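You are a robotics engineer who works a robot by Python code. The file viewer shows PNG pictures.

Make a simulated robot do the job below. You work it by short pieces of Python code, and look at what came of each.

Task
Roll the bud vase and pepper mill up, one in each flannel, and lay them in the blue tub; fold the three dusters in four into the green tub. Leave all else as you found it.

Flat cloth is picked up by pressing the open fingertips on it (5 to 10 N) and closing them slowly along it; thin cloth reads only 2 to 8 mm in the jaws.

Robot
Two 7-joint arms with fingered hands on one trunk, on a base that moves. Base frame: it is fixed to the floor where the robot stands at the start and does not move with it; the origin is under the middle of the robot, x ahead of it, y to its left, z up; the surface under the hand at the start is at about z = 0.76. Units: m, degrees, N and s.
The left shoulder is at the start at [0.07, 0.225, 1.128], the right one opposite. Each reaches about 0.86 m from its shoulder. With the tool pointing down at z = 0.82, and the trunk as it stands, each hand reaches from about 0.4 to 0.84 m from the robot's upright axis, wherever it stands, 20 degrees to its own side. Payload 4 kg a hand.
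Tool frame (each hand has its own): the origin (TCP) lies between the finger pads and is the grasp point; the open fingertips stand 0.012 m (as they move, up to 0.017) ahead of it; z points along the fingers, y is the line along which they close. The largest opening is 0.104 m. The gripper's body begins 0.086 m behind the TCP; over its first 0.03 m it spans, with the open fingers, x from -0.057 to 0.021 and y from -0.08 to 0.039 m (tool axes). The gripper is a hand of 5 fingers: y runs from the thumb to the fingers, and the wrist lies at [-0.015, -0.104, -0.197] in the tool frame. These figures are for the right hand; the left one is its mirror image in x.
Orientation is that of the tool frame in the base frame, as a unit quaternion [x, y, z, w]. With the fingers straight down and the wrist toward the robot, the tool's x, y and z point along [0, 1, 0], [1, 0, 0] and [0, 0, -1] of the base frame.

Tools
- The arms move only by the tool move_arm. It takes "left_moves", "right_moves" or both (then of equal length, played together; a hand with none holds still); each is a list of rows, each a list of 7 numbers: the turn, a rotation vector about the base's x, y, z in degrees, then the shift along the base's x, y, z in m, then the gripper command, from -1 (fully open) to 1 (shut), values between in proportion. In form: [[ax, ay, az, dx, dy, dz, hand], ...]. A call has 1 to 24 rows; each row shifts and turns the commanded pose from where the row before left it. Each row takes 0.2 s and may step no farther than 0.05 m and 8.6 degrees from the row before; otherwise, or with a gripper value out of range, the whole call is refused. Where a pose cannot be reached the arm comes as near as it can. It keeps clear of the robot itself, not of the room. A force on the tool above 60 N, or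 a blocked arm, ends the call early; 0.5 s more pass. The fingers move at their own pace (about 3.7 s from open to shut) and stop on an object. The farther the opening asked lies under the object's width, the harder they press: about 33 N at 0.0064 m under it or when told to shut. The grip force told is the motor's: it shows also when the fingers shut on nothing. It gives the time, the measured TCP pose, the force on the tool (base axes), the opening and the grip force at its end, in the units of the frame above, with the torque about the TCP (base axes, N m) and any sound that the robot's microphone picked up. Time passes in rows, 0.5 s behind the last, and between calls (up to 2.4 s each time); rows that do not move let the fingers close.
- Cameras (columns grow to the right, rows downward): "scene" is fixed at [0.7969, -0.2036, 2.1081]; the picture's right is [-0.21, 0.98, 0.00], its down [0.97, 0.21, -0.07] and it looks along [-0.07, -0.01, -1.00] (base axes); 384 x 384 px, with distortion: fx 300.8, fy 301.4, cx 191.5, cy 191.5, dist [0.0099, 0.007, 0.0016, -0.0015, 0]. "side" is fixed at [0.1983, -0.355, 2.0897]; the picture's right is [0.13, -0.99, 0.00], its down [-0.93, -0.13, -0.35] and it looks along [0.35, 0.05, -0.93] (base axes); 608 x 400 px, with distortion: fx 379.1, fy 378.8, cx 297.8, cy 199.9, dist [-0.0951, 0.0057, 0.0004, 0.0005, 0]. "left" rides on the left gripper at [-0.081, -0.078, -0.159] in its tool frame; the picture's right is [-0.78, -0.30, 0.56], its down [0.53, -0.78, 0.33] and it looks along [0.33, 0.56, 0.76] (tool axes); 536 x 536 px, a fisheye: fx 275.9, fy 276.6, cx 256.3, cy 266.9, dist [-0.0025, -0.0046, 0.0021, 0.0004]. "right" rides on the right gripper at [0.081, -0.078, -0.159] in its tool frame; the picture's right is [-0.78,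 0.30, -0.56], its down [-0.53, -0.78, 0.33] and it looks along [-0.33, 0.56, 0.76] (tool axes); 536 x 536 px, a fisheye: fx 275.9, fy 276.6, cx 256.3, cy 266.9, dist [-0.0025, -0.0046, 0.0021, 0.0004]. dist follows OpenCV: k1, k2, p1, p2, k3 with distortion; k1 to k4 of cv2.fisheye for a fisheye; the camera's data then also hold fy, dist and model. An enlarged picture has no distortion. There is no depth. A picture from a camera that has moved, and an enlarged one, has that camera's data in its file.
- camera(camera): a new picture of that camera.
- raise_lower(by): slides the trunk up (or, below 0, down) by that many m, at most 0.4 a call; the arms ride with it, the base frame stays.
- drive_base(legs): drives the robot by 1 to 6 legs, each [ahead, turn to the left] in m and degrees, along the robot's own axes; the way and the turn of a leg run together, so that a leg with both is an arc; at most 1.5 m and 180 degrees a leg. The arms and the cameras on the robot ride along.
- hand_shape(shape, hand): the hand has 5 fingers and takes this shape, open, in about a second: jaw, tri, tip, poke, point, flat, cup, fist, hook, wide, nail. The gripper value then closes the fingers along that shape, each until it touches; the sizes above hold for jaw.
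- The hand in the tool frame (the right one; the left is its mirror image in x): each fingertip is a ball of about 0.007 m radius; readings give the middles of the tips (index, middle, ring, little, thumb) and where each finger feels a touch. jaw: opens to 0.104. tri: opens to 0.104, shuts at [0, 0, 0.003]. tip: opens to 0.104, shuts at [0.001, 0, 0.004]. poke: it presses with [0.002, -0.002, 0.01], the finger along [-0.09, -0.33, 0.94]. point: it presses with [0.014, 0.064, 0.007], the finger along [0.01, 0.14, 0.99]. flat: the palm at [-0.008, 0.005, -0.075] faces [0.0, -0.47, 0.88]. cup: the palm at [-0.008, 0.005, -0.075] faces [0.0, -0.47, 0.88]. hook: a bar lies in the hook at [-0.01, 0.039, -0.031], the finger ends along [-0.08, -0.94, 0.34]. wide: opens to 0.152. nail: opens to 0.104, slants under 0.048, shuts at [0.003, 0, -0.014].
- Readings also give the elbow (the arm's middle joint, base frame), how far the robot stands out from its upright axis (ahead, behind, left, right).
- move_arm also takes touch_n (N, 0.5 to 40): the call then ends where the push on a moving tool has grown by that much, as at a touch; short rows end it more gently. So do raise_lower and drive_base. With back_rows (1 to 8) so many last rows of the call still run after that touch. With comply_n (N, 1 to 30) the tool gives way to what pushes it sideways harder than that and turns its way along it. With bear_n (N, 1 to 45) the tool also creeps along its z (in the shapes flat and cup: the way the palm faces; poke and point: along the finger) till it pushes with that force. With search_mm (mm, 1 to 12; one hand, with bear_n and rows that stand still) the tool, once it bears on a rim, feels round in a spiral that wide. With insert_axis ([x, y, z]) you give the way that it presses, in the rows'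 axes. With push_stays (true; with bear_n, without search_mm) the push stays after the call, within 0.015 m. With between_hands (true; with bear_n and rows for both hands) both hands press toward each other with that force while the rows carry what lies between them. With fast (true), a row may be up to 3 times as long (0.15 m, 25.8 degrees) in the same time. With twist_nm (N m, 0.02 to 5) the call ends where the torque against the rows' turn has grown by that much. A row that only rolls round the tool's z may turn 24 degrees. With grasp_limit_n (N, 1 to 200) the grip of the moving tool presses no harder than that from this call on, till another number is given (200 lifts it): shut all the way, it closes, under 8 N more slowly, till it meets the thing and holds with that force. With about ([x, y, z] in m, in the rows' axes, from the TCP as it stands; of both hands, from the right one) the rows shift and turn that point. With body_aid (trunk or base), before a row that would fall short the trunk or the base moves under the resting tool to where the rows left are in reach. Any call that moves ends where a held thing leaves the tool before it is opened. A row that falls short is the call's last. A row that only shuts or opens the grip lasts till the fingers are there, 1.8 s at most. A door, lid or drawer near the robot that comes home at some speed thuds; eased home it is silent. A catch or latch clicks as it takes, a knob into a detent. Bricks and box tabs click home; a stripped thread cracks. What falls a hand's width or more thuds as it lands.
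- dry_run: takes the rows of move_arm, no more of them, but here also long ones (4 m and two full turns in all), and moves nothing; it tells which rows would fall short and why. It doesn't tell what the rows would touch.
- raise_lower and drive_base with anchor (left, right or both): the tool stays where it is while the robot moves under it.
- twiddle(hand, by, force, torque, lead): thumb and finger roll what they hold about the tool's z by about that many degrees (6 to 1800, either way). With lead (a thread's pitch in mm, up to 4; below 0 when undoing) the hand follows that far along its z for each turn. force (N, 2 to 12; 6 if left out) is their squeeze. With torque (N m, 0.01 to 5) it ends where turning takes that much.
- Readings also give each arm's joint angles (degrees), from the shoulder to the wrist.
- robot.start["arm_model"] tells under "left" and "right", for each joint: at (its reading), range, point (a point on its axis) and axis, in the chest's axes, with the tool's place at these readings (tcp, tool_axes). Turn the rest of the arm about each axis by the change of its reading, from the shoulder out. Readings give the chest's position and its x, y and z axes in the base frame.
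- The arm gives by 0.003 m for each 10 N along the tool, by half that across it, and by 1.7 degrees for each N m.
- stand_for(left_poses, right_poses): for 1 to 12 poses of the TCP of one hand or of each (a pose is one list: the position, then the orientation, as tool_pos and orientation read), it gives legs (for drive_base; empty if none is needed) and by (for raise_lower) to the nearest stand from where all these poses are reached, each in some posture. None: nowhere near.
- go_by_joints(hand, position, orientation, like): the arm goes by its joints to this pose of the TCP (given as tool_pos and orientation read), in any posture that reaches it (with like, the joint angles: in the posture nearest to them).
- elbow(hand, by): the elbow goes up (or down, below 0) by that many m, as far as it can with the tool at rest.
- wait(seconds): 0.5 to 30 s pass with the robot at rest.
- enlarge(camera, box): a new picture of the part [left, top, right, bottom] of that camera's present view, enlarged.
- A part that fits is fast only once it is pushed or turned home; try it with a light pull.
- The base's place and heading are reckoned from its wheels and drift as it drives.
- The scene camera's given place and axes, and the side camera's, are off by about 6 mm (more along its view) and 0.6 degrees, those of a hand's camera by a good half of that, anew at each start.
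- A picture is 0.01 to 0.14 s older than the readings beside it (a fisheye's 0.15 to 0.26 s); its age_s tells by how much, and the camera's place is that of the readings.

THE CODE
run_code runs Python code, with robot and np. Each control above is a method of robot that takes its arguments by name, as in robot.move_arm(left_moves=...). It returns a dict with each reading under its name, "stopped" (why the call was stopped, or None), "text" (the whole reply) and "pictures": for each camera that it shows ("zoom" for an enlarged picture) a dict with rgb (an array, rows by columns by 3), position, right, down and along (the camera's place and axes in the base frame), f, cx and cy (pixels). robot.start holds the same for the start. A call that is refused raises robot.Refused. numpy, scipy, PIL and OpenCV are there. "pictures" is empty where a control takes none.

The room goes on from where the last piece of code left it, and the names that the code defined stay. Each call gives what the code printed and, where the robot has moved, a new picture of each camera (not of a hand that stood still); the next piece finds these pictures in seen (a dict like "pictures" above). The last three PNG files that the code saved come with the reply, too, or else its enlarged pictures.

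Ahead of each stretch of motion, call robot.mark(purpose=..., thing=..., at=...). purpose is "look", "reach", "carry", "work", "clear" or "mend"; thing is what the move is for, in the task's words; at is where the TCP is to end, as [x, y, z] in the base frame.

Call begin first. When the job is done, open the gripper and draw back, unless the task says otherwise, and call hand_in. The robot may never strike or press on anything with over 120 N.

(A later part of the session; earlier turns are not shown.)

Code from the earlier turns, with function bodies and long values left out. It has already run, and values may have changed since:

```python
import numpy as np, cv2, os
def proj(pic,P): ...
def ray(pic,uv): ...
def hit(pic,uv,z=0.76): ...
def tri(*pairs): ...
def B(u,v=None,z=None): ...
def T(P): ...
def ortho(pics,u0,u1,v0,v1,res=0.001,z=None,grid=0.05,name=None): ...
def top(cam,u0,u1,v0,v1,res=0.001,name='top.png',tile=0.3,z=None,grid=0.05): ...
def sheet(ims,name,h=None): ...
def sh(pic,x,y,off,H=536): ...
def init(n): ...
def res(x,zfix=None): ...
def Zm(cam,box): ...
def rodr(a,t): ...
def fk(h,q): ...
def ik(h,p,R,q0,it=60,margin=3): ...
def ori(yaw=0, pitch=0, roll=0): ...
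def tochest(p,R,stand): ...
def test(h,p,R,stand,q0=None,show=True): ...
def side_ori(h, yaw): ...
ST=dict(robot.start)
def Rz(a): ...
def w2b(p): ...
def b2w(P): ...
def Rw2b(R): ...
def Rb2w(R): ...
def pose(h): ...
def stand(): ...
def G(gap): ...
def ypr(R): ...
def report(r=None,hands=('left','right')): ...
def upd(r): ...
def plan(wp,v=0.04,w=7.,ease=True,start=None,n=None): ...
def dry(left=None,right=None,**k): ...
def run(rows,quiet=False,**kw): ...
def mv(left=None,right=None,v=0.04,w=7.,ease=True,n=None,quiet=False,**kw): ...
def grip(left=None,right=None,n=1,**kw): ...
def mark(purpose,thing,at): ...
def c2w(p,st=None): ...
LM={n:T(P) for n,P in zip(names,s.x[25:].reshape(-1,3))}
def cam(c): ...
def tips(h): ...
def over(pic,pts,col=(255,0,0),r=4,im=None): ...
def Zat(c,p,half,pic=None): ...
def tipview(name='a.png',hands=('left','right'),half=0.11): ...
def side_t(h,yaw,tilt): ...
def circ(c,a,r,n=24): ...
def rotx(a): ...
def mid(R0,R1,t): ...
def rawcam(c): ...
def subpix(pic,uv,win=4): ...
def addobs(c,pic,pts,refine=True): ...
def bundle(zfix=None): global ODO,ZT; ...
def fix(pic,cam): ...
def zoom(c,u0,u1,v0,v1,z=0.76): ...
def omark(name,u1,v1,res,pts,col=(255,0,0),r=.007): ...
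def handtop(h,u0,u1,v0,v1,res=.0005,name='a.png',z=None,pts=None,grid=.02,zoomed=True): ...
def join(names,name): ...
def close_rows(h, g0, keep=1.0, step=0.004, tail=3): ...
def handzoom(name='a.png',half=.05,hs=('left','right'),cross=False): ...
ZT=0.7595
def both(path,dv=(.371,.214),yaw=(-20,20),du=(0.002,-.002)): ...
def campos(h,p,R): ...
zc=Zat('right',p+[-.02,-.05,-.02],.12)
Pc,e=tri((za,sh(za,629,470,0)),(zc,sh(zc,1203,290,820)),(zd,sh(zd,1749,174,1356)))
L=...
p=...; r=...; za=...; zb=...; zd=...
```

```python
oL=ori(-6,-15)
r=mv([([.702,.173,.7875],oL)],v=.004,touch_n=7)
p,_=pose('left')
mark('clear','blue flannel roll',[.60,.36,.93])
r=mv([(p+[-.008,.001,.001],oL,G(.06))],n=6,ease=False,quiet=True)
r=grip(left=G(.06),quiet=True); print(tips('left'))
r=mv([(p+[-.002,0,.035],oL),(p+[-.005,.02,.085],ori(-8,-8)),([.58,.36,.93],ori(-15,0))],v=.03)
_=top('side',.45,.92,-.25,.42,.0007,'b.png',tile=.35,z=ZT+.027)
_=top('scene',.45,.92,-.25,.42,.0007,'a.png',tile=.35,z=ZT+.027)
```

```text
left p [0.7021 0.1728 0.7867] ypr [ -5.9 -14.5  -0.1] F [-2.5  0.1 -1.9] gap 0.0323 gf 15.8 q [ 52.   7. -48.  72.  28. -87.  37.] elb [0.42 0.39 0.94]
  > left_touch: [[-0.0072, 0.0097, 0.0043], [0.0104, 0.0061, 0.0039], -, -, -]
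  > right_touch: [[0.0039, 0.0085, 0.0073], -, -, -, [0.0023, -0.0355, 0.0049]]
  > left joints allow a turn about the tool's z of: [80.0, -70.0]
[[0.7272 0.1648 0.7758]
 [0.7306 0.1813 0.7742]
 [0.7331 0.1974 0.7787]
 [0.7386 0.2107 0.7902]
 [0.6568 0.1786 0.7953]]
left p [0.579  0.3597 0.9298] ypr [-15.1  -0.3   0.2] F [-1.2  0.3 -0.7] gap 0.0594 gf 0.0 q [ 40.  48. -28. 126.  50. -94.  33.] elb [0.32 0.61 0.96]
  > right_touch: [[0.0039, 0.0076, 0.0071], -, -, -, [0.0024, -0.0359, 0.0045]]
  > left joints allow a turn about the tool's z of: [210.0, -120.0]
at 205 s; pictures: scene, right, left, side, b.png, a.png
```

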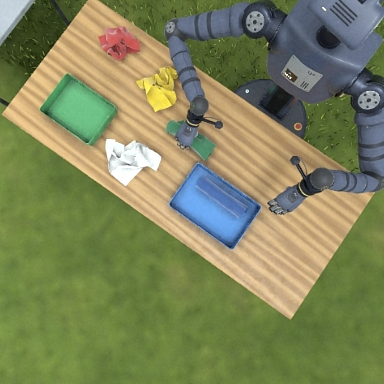

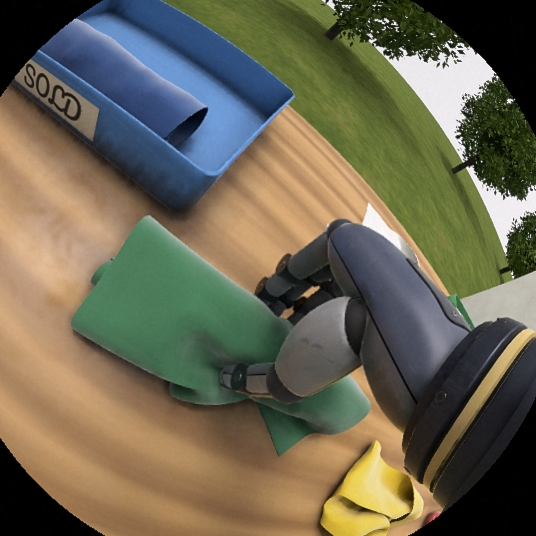

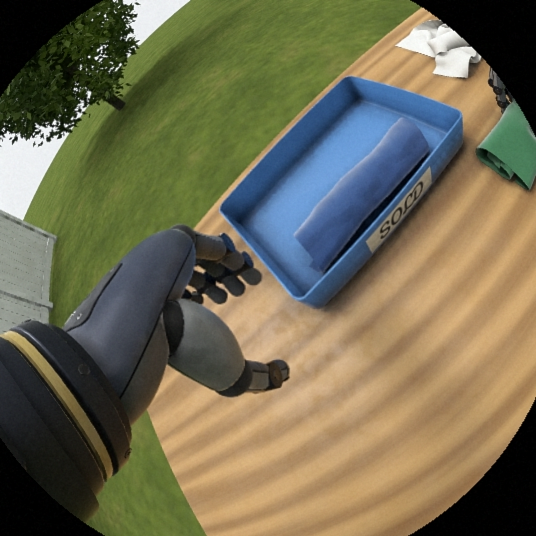

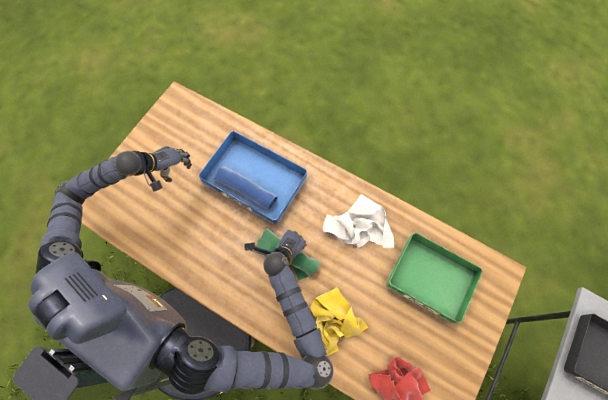

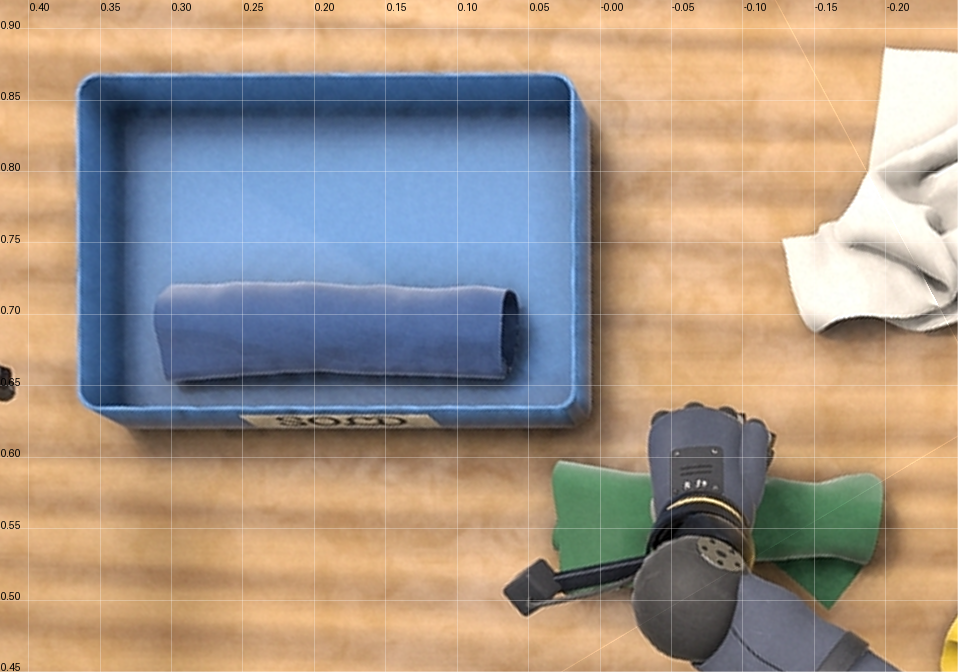

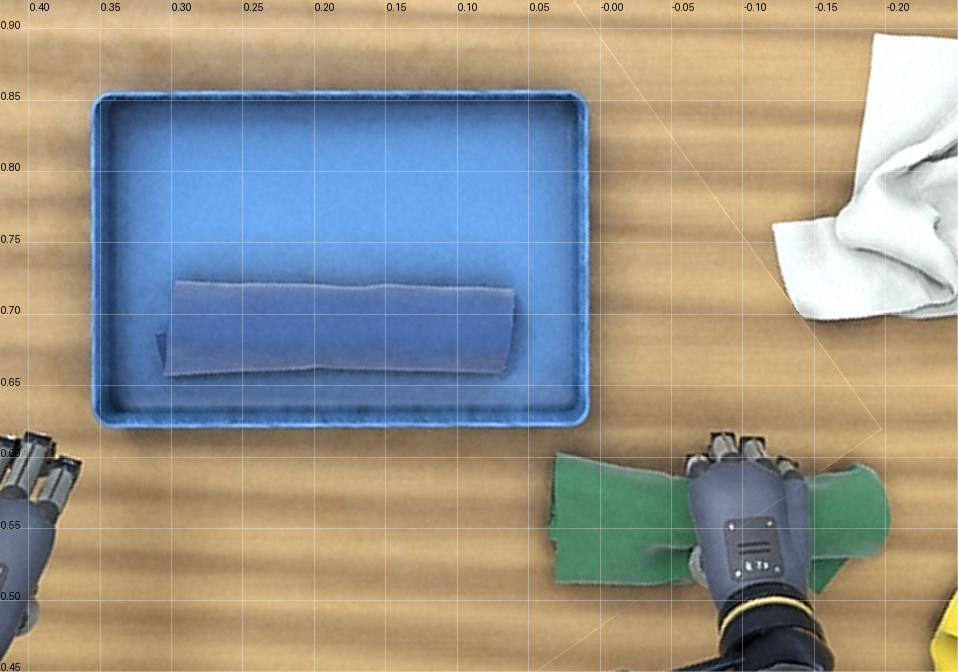

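```python
p,R=pose('right')
mark('mend','green flannel roll',[.565,-.10,.83])
r=mv(right=[(p+[0,0,-.006],None)],v=.004,quiet=True)
p,R=pose('right')
r=mv(right=[(p+[-.009,0,0],None,G(.075))],n=8,ease=False,quiet=True)
r=grip(right=G(.075),quiet=True)
r=mv(right=[(p+[-.012,-.003,.03],None),([.562,-.10,.835],ori(0,10),G(.082))],v=.015)
_=top('side',.45,.66,-.25,.1,.0005,'h1.png',tile=.35,z=ZT+.027)
_=top('scene',.45,.66,-.25,.1,.0005,'h2.png',tile=.35,z=ZT+.027); join(['h1.png','h2.png'],'a.png')
za=Zat('right',[.56,-.1,.785],.11); zb=Zat('left',[.56,-.0,.785],.06); zc=Zat('side',[.56,-.17,.785],.05)
sheet([za['rgb'],zb['rgb'],zc['rgb']],'b.png',536)
```

```text
right p [ 0.5618 -0.1     0.8354] ypr [0.1 9.7 0.1] F [ 1.   1.4 -0.1] gap 0.0823 gf 0.1 q [ 37.  65. -55. 131.  23. -69.  66.] elb [ 0.25 -0.37  1.01]
  > right joints allow a turn about the tool's z of: [50.0, -240.0]
at 210 s; pictures: scene, right, side, a.png, b.png
```

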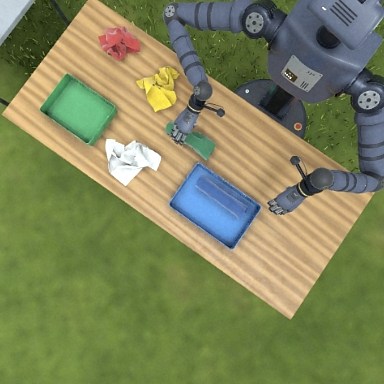

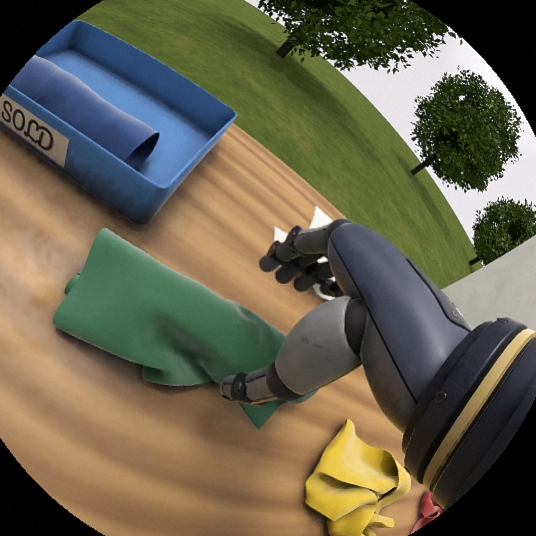

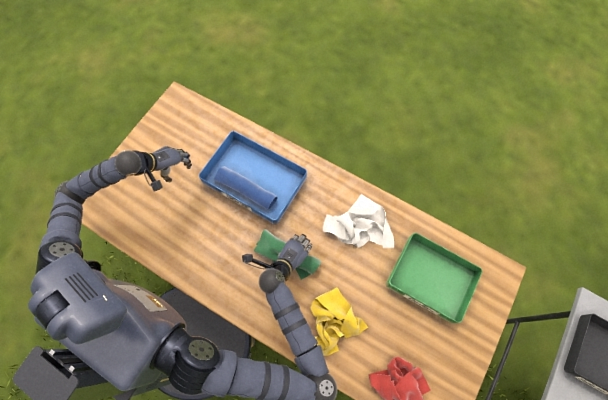

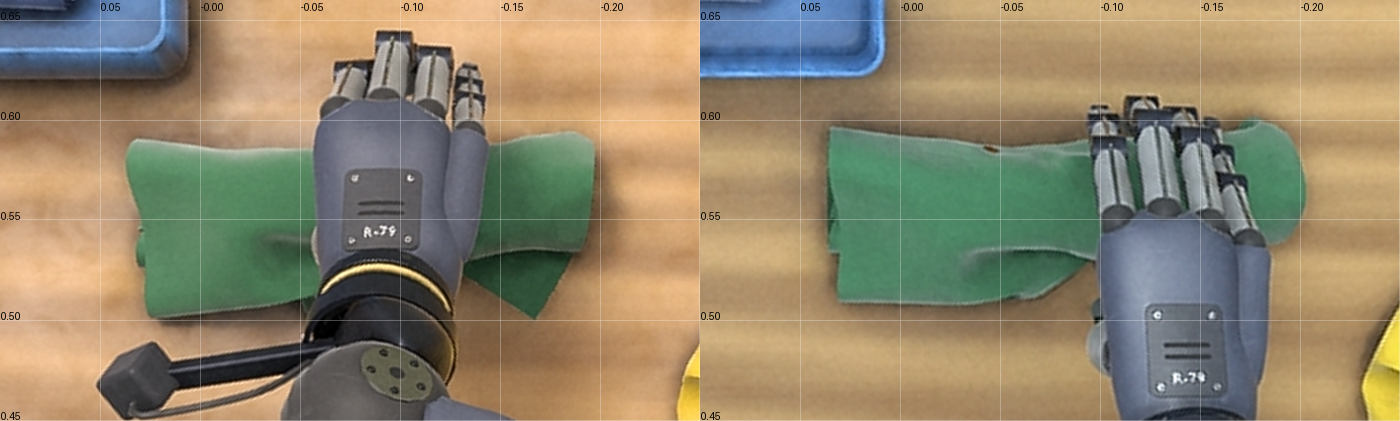

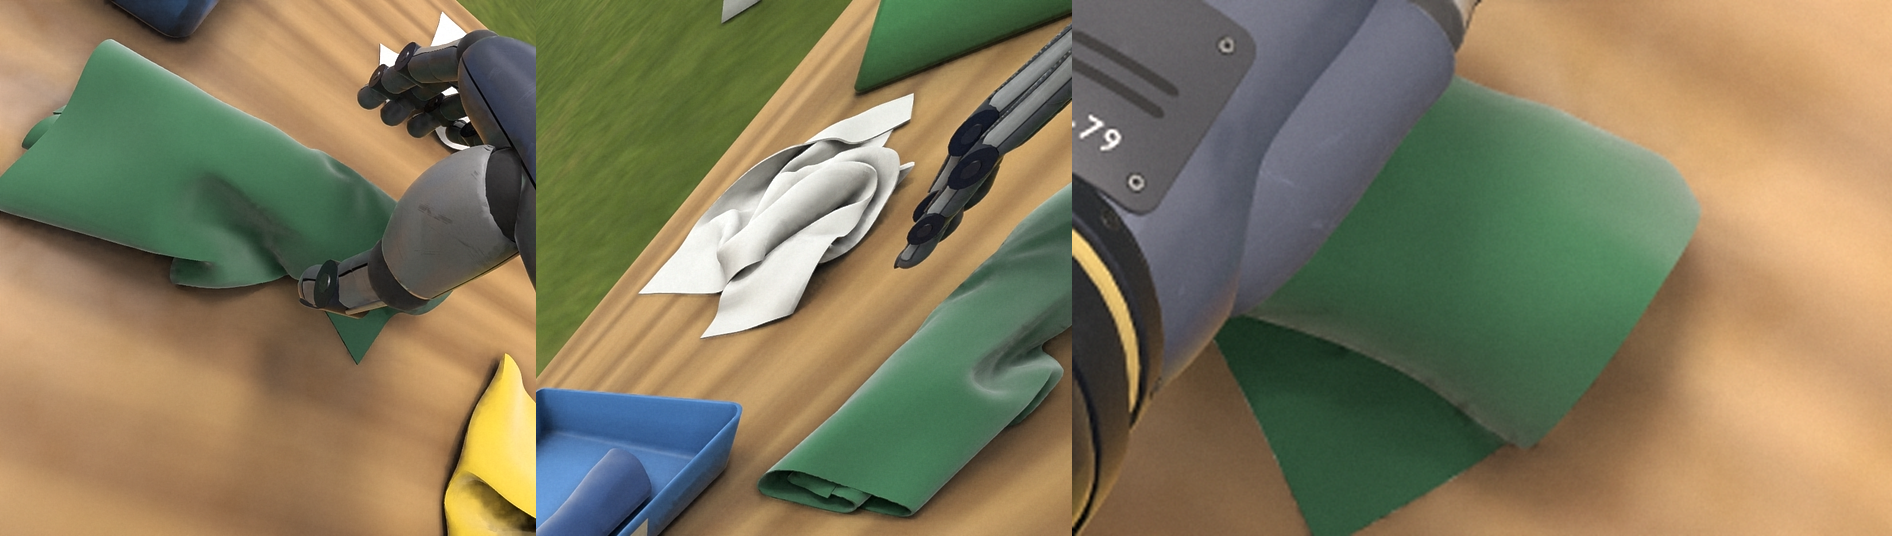

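```python
oR=ori(2,10); gR=np.array([.563,-.089,.7835])
mark('mend','green flannel roll',gR)
r=mv(right=[(gR+[0,0,.025],oR),(gR,oR)],v=.012,quiet=True)
r=run({'right':np.array([[0,0,0,0,0,0,G(g)] for g in (.077,.072,.067,.062,.057,.052)]+[[0,0,0,0,0,0,1]]*2)},grasp_limit_n=22)
print(ST['right_fingertips'])
mark('carry','green flannel roll',gR+[0,0,.04])
r=mv(right=[(gR+[0,0,.04],oR)],v=.007)
print(ST['right_fingertips'])
za=Zat('right',gR+[0,0,.04],.11); zb=Zat('left',gR+[0,0.03,.03],.09); zc=Zat('side',gR+[0,0,.03],.11)
sheet([za['rgb'],zb['rgb'],zc['rgb']],'b.png',536)
```

```text
right p [ 0.5634 -0.0885  0.783 ] ypr [ 1.9 10.3 -0. ] F [1.1 1.  1.1] gap 0.0330 gf 22.6 q [ 31.  61. -58. 126.  14. -64.  67.] elb [ 0.25 -0.36  0.98]
  > right_touch: [[0.006, 0.0218, -0.0036], [-0.0116, 0.0181, -0.001], -, -, [0.0012, -0.0176, -0.0071]]
  > right joints allow a turn about the tool's z of: [60.0, -240.0]
[[0.0048, 0.0239, 0.0027], [-0.0116, 0.0228, 0.0027], [-0.0277, 0.0242, -0.0004], [-0.0425, 0.0239, -0.0116], [0.0032, -0.0207, 0.0022]]
right p [ 0.5627 -0.0899  0.823 ] ypr [ 2.   9.8 -0.2] F [ 1.   1.9 -3.4] gap 0.0308 gf 22.0 q [ 36.  63. -57. 130.  21. -68.  65.] elb [ 0.25 -0.37  1.  ]
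  > right_touch: [[0.007, 0.0236, -0.0063], [-0.0103, 0.0161, -0.0013], -, -, [0.0009, -0.0177, -0.0063]]
  > right joints allow a turn about the tool's z of: [50.0, -240.0]
[[0.0064, 0.0225, 0.0042], [-0.0105, 0.0212, 0.0032], [-0.0273, 0.0232, 0.0005], [-0.0425, 0.0239, -0.0116], [0.0032, -0.0207, 0.0022]]
at 219 s; pictures: scene, right, side, b.png
```

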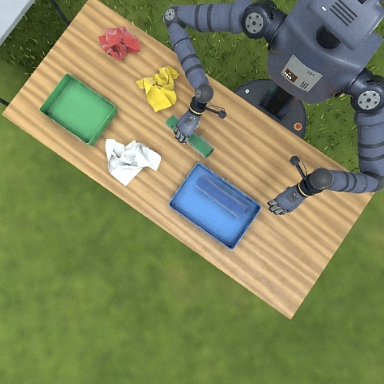

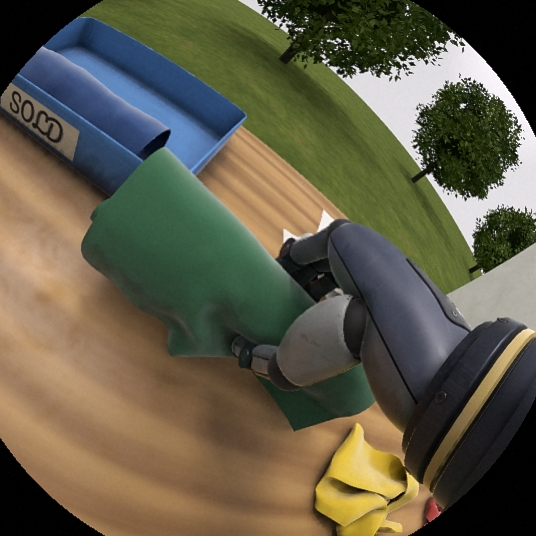

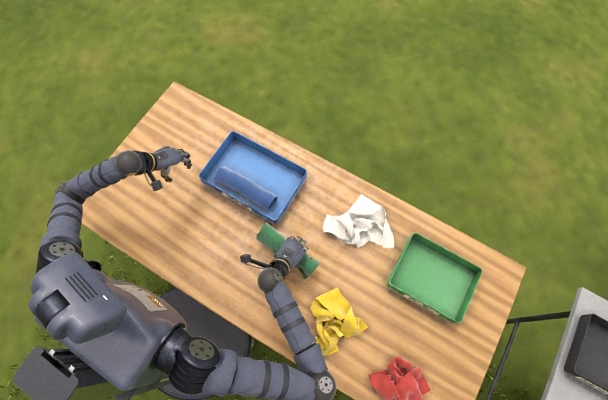

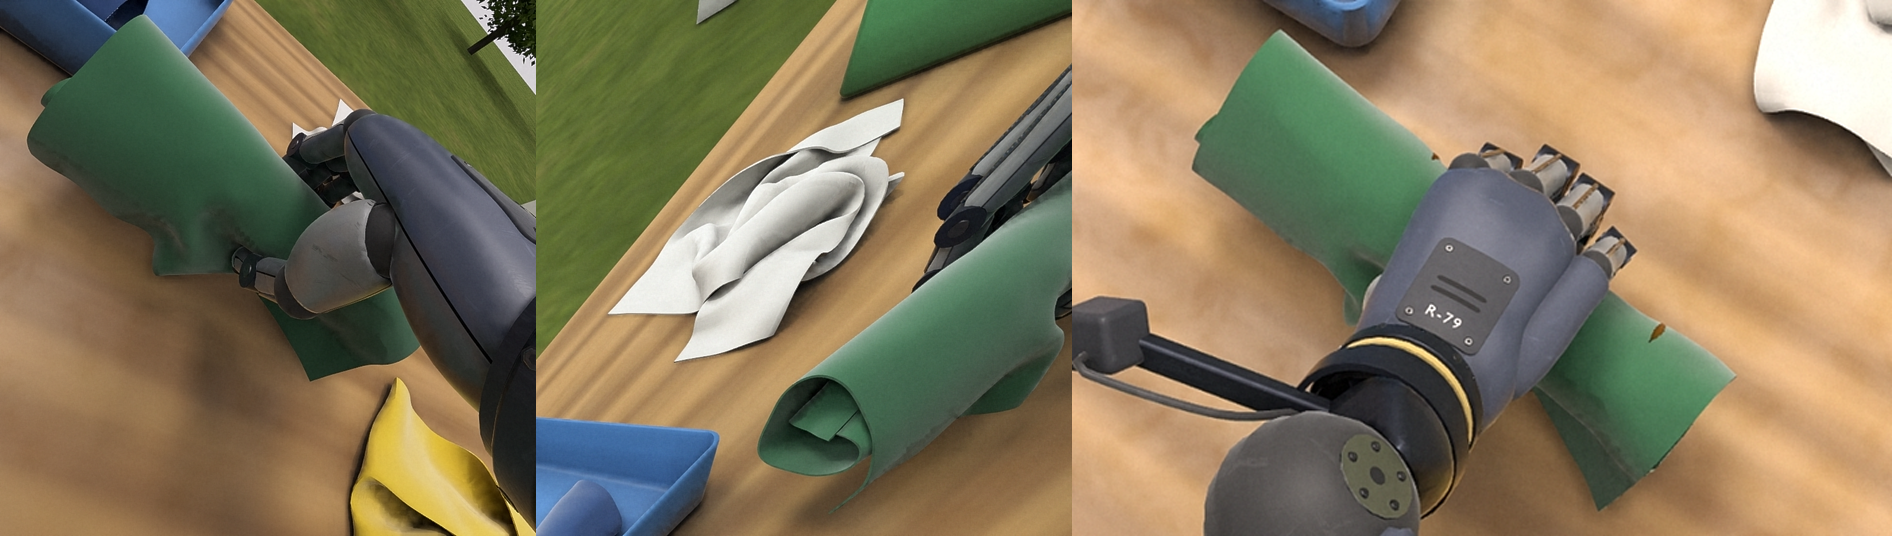

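```python
R_=[([.575,-.07,.89],ori(3,10)),([.68,.06,.925],ori(4,10)),([.795,.165,.905],ori(4,12)),([.818,.175,.865],ori(4,13))]
R2=[([.817,.175,.835],ori(4,10)),([.79,.175,.815],ori(4,-2)),([.767,.175,.80],ori(4,-13))]
r=dry(right=R_+R2+[([.765,.175,.786],ori(4,-14))],v=.02)
if 'every row is in reach' in r['text']:
    mark('carry','green flannel roll',[.765,.175,.787])
    r=mv(right=R_,v=.02,w=3)
    p,R=pose('right')
    _=top('scene',.6,.9,-.02,.38,.0006,'a.png',tile=.45,z=p[2]); omark('a.png',.9,.38,.0006,tips('right'))
    za=Zat('right',p,.11); zb=Zat('left',p+[0,0.0,-.03],.12); zc=Zat('side',p+[0,0,-.02],.12)
    sheet([za['rgb'],zb['rgb'],zc['rgb']],'b.png',536)
```

```text
30 rows: every row is in reach
right fingertips at the last pose, as now bent (base frame): [[0.798, -0.135, 0.777], [0.791, -0.151, 0.778], [0.789, -0.167, 0.781], [0.787, -0.183, 0.792], [0.757, -0.125, 0.79]]
right p [0.8182 0.1747 0.8656] ypr [ 4.4 12.7  0.1] F [ 0.9  1.5 -4. ] gap 0.0297 gf 22.2 q [ 67.   2. -64.  59.  20. -63.  51.] elb [ 0.46 -0.07  1.01]
  > right_touch: [[0.0055, 0.0212, -0.0058], [-0.0098, 0.0154, -0.0014], -, -, [0.0004, -0.018, -0.008]]
  > right joints allow a turn about the tool's z of: [50.0, -70.0]
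at 228 s; pictures: scene, right, side, a.png, b.png
```

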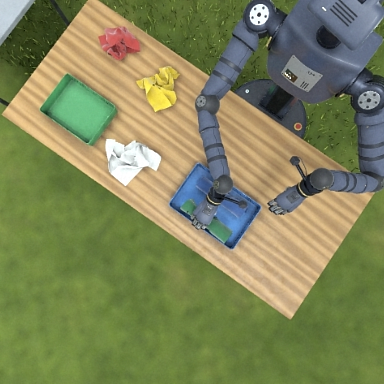

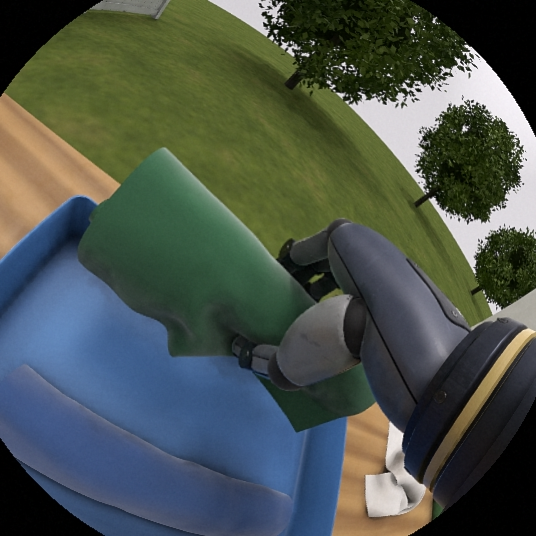

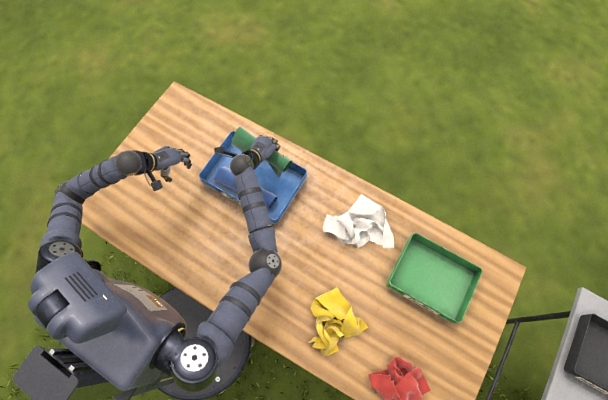

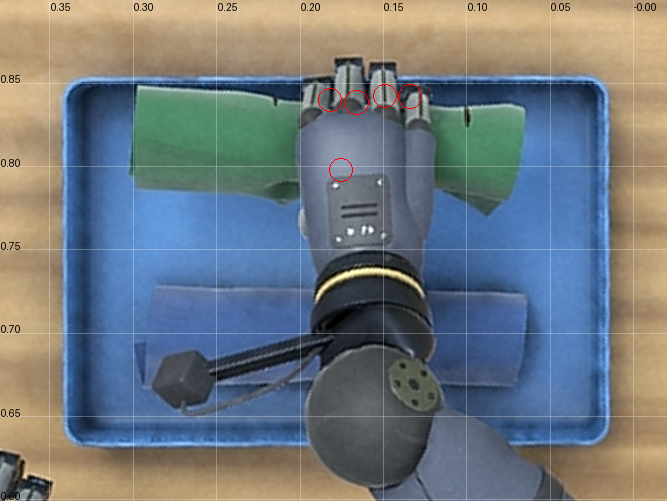

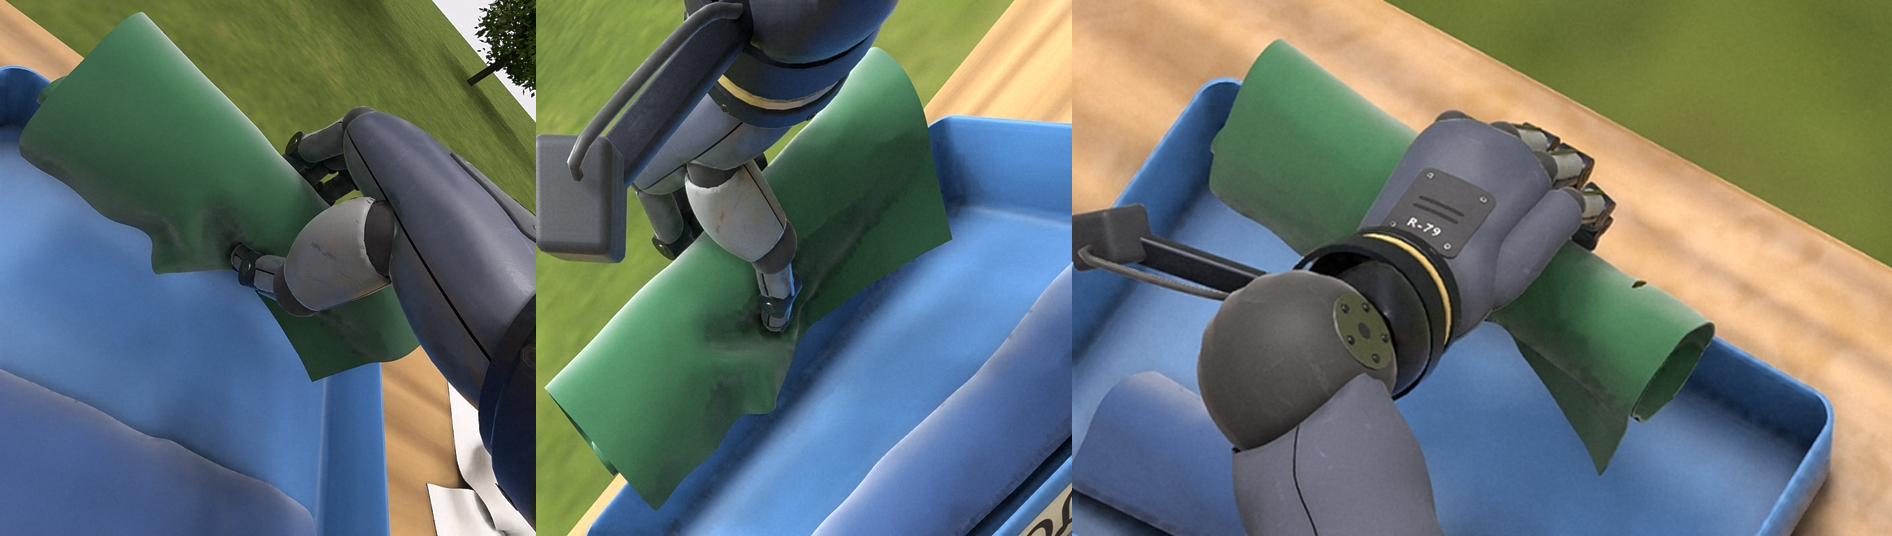

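```python
R2=[([.819,.175,.832],ori(7,17)),([.805,.175,.816],ori(7,16)),([.775,.175,.803],ori(7,10)),([.762,.175,.794],ori(7,4))]
r=mv(right=R2,v=.008,w=3)
p,R=pose('right')
za=Zat('right',p,.11); zb=Zat('left',p+[0,0.0,0],.12); zc=Zat('side',p+[0,0,0],.12)
sheet([za['rgb'],zb['rgb'],zc['rgb']],'b.png',536)
```

```text
right p [0.7619 0.1749 0.7941] ypr [ 6.6  4.4 -0. ] F [ 1.5  0.2 -3.5] gap 0.0295 gf 22.2 q [ 60.   4. -66.  65.  23. -66.  51.] elb [ 0.44 -0.09  0.97]
  > right_touch: [[0.0053, 0.0212, -0.006], [-0.0097, 0.0156, -0.0011], -, -, [0.0008, -0.0181, -0.0086]]
  > right joints allow a turn about the tool's z of: [50.0, -80.0]
at 232 s; pictures: scene, right, side, b.png
```

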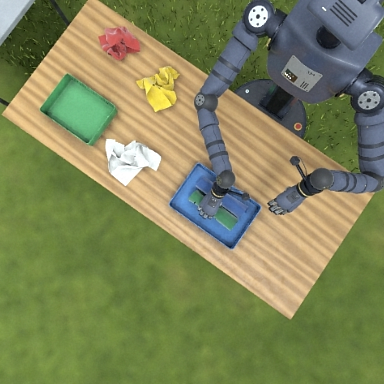

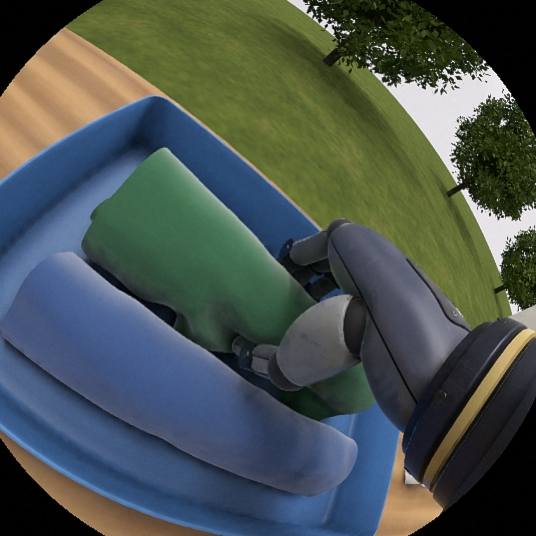

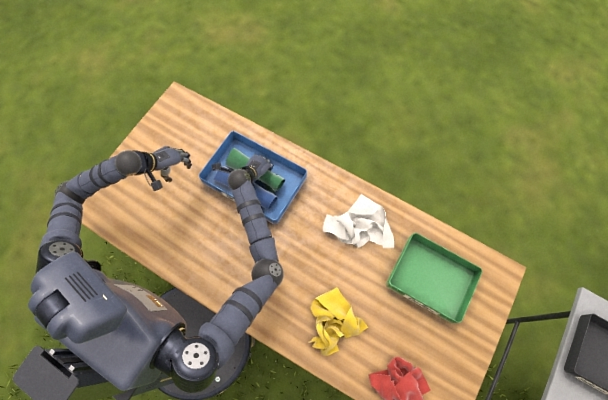

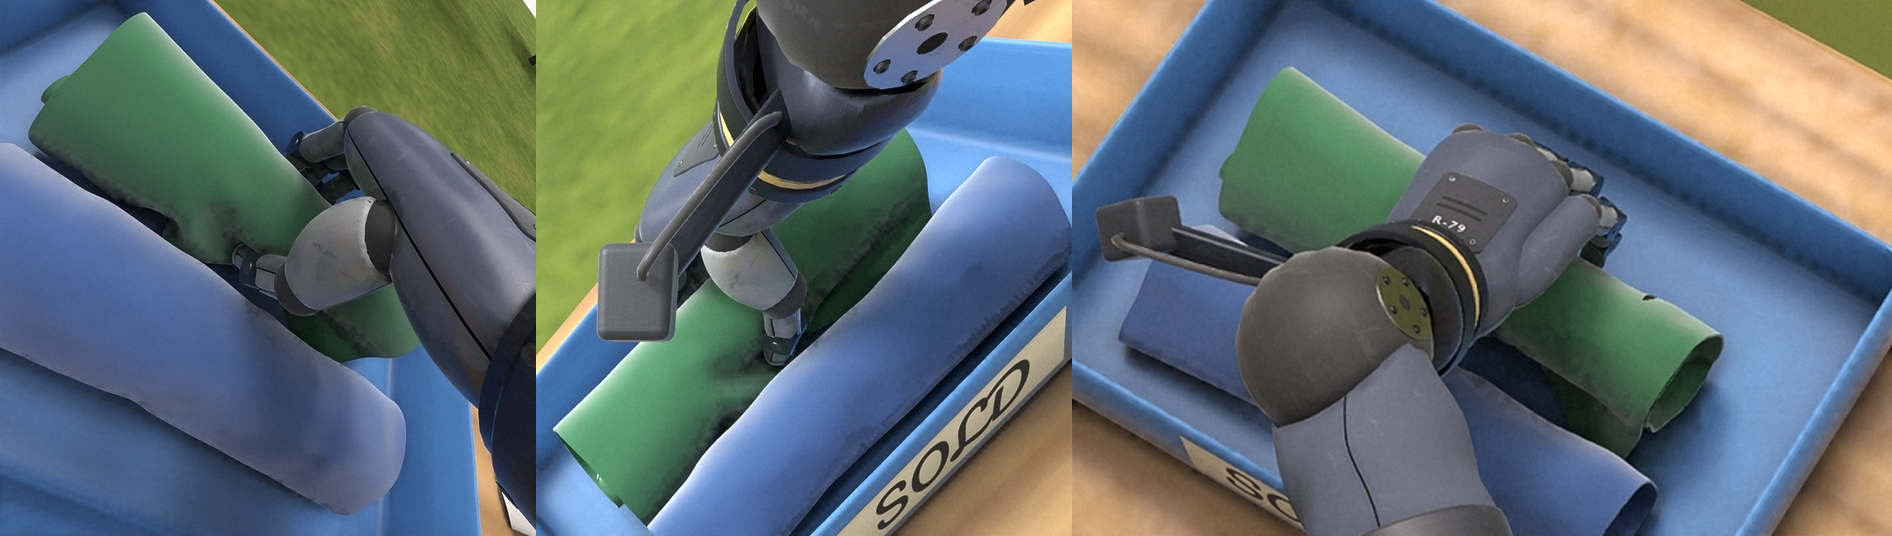

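```python
oR=ori(6,-16)
r=dry(right=[([.765,.175,.788],ori(6,-4)),([.772,.175,.7875],oR)])
r=mv(right=[([.765,.175,.788],ori(6,-4)),([.772,.175,.7875],oR)],v=.005,w=3)
p,_=pose('right')
mark('clear','green flannel roll',[.58,-.12,.93])
r=mv(right=[(p+[.002,0,.002],oR,G(.056))],n=5,ease=False,quiet=True)
r=grip(right=G(.056),quiet=True); print(tips('right'))
r=mv(right=[(p+[.003,0,.035],ori(6,-10)),(p+[-.005,-.01,.085],ori(6,-3)),([.70,.06,.92],ori(10,2)),([.58,-.12,.93],ori(15,2))],v=.03)
_=top('side',.58,.92,-.05,.42,.0005,'b.png',tile=.3,z=ZT+.027)
_=top('scene',.58,.92,-.05,.42,.0005,'a.png',tile=.3,z=ZT+.027)
```

```text
5 rows: every row is in reach
right fingertips at the last pose, as now bent (base frame): [[0.803, -0.137, 0.778], [0.796, -0.152, 0.778], [0.796, -0.168, 0.782], [0.795, -0.185, 0.792], [0.763, -0.128, 0.792]]
right p [0.7718 0.1755 0.7879] ypr [  6.3 -16.1   0.2] F [ 1.1  0.3 -4.5] gap 0.0293 gf 22.1 q [ 73. -11. -69.  24.  52. -66.  29.] elb [0.46 0.   1.04]
  > right_touch: [[0.0064, 0.0217, -0.0066], [-0.0096, 0.0167, -0.0012], -, -, [0.0009, -0.0173, -0.0076]]
  > right joints allow a turn about the tool's z of: [10.0, -20.0]
[[0.8057 0.1846 0.7773]
 [0.8082 0.1676 0.7767]
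 [0.8114 0.1513 0.7798]
 [0.8177 0.1361 0.7907]
 [0.7389 0.1715 0.7978]]
right p [ 0.5799 -0.1202  0.9297] ypr [15.2  2.   0. ] F [ 1.9 -0.3  0. ] gap 0.0568 gf 0.1 q [ 77.  73. -77. 124.  64. -62.  40.] elb [ 0.26 -0.39  1.11]
  > right joints allow a turn about the tool's z of: [130.0, -200.0]
at 240 s; pictures: scene, right, side, b.png, a.png
```

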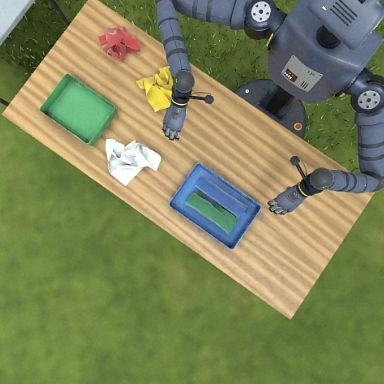

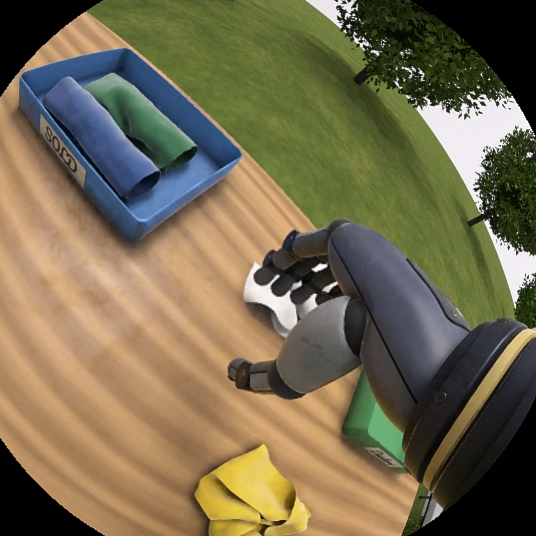

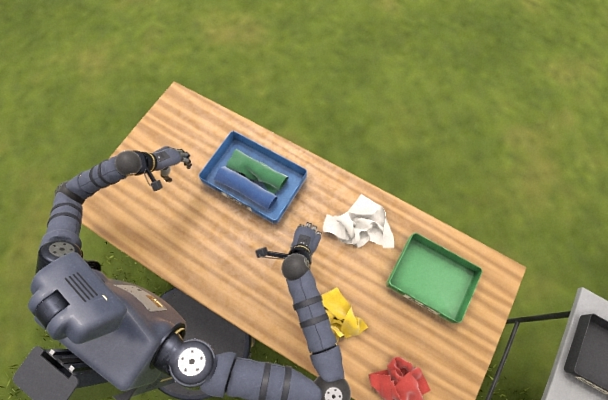

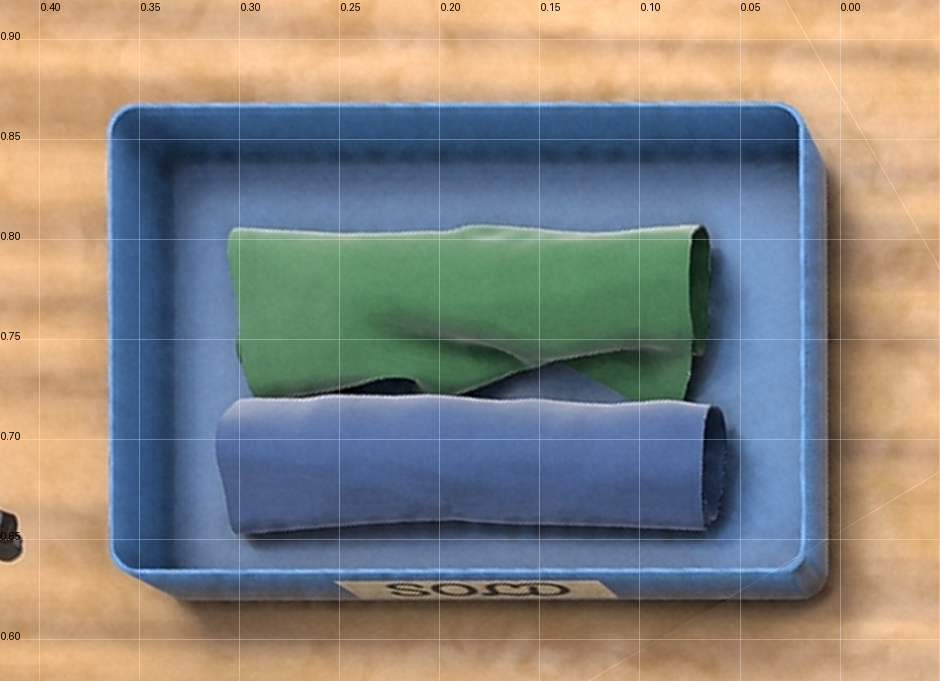

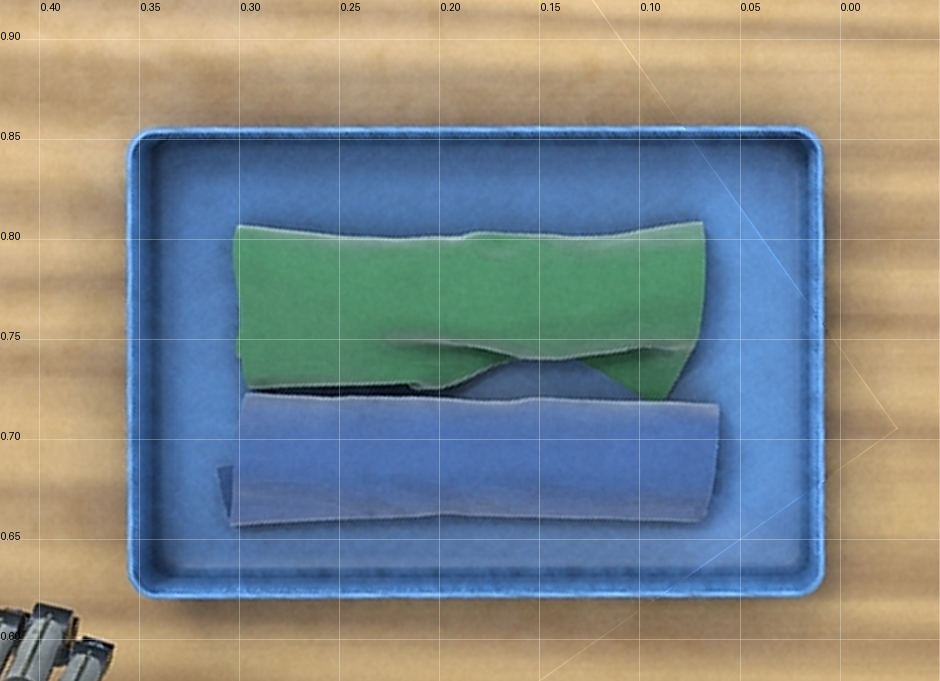

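```python
za=Zm('right',[100,100,220,220]); zb=Zat('left',[.74,.28,.79],.08); 
sheet([za['rgb'],zb['rgb']],'b.png',700)
_=top('side',.25,.95,-.75,-.08,.0007,'a.png',tile=.25,z=ZT+.005)
_=top('scene',.25,.95,-.75,-.08,.0007,'c.png',tile=.25,z=ZT+.005)
```

```text
at 240 s; pictures: b.png, a.png, c.png
```

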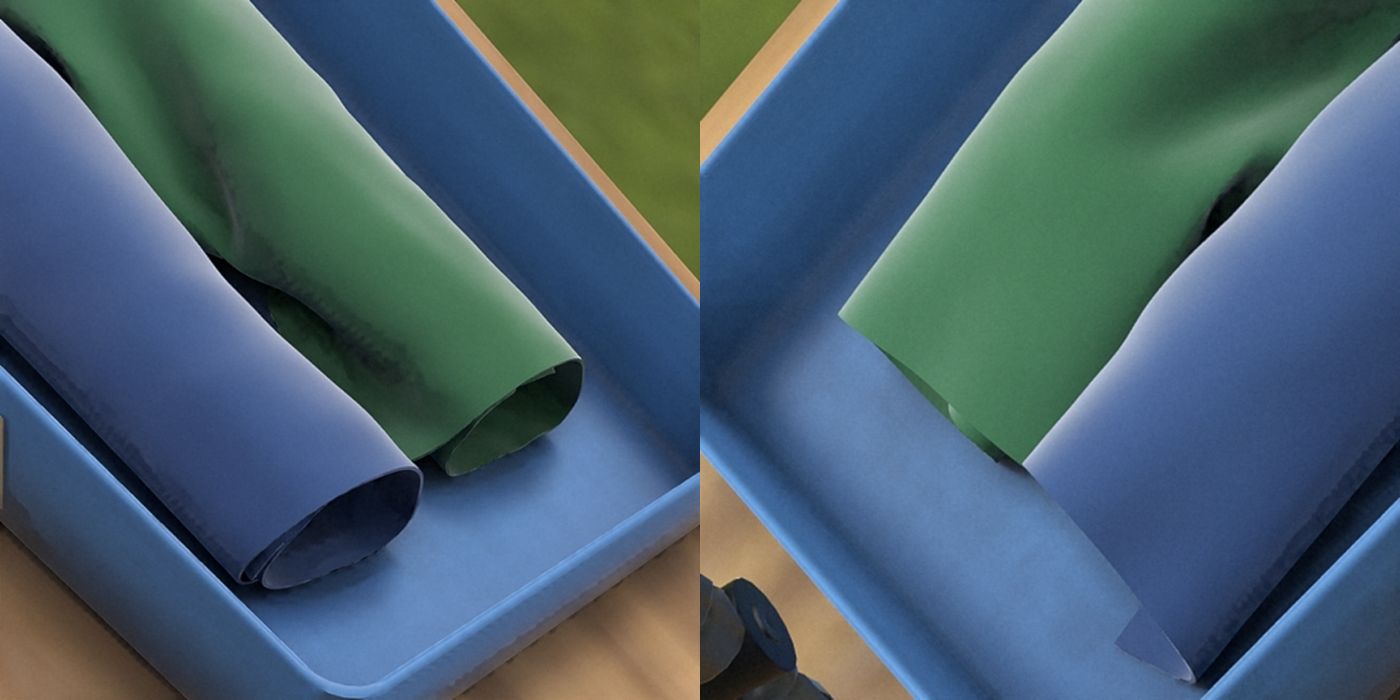

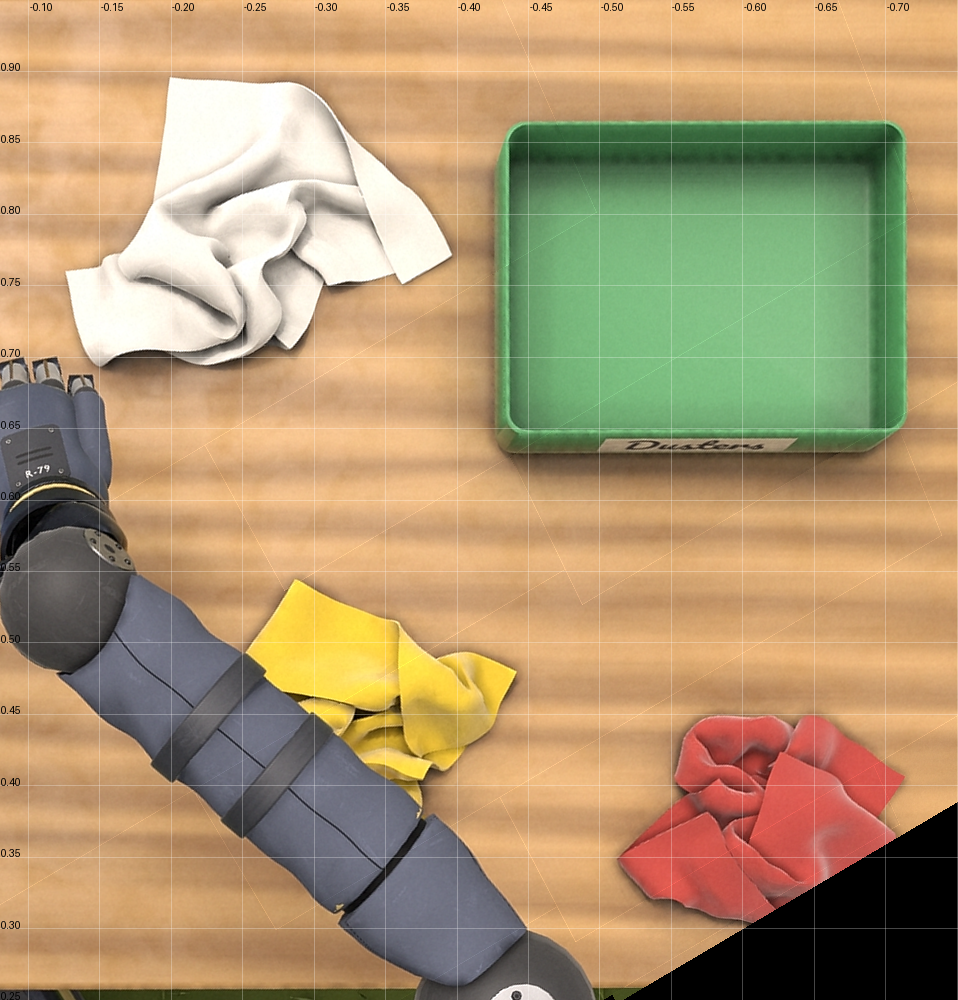

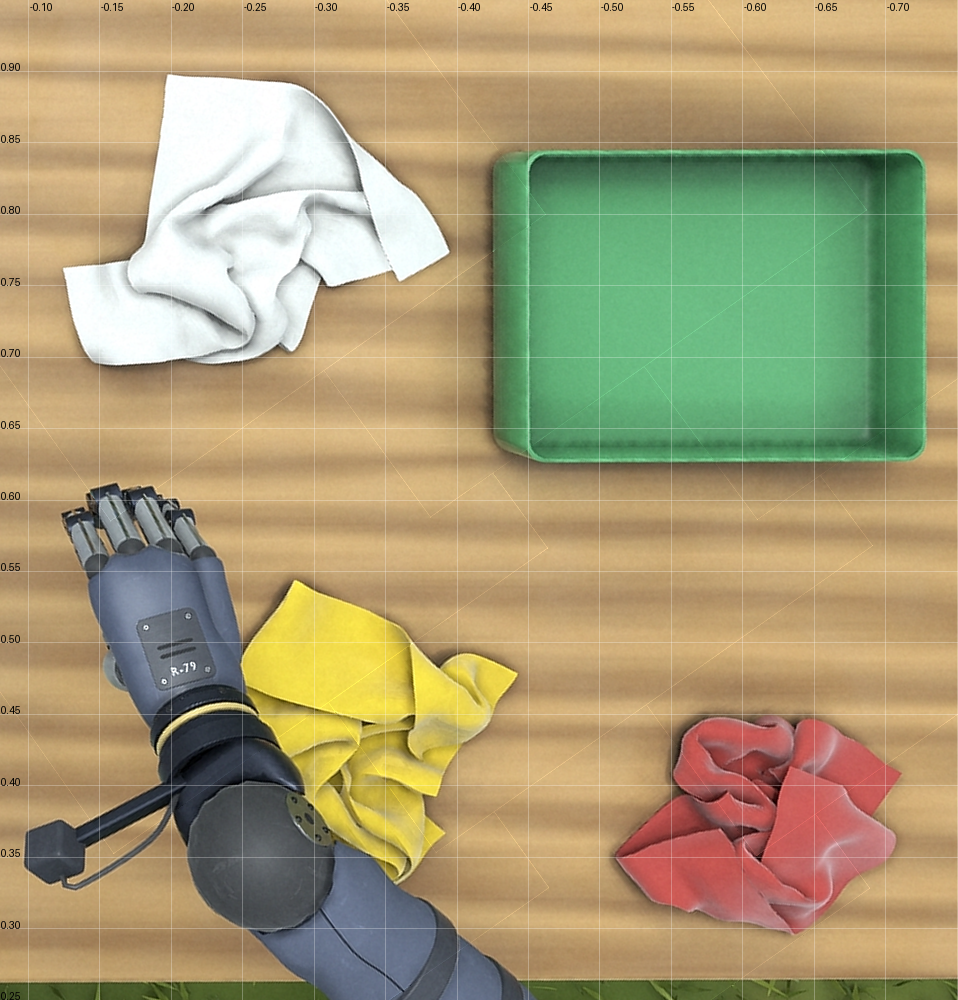

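```python
mark('reach','yellow duster',[.48,-.33,.9])
r=upd(robot.raise_lower(by=0.10))
r=upd(robot.drive_base(legs=[[0,80],[-0.455,0],[0,-79.5]])); report(r); print(stand()); SID=3
pl,pr=cam('left'),cam('right')
sheet([over(pl,[LM[n] for n in LM if n[0] in 'wyt']),over(pr,[LM[n] for n in LM if n[0] in 'wyt'])],'b.png',800)
_=top('side',.29,.58,-.48,-.2,.0004,'h1.png',tile=.15,z=ZT+.005,grid=.02)
_=top('scene',.29,.58,-.48,-.2,.0004,'h2.png',tile=.15,z=ZT+.005,grid=.02); join(['h1.png','h2.png'],'a.png')
```

```text
left p [ 0.4833 -0.0826  1.0304] ypr [-13.   -0.6   0.2] F [-0.6  0.9  0.4] gap 0.0594 gf 0.0 q [ 41.  48. -29. 125.  50. -93.  34.] elb [0.22 0.16 1.07]
right p [ 0.5015 -0.5617  1.0303] ypr [17.2  1.9  0. ] F [ 0.7  0.2 -0.6] gap 0.0568 gf 0.0 q [ 78.  73. -78. 124.  64. -62.  40.] elb [ 0.19 -0.84  1.21]
(np.float64(-0.003938524074372835), np.float64(-0.3104245517811248), np.float64(1.4803189087477735), 1.2281)
at 252 s; pictures: scene, right, left, side, b.png, a.png
```

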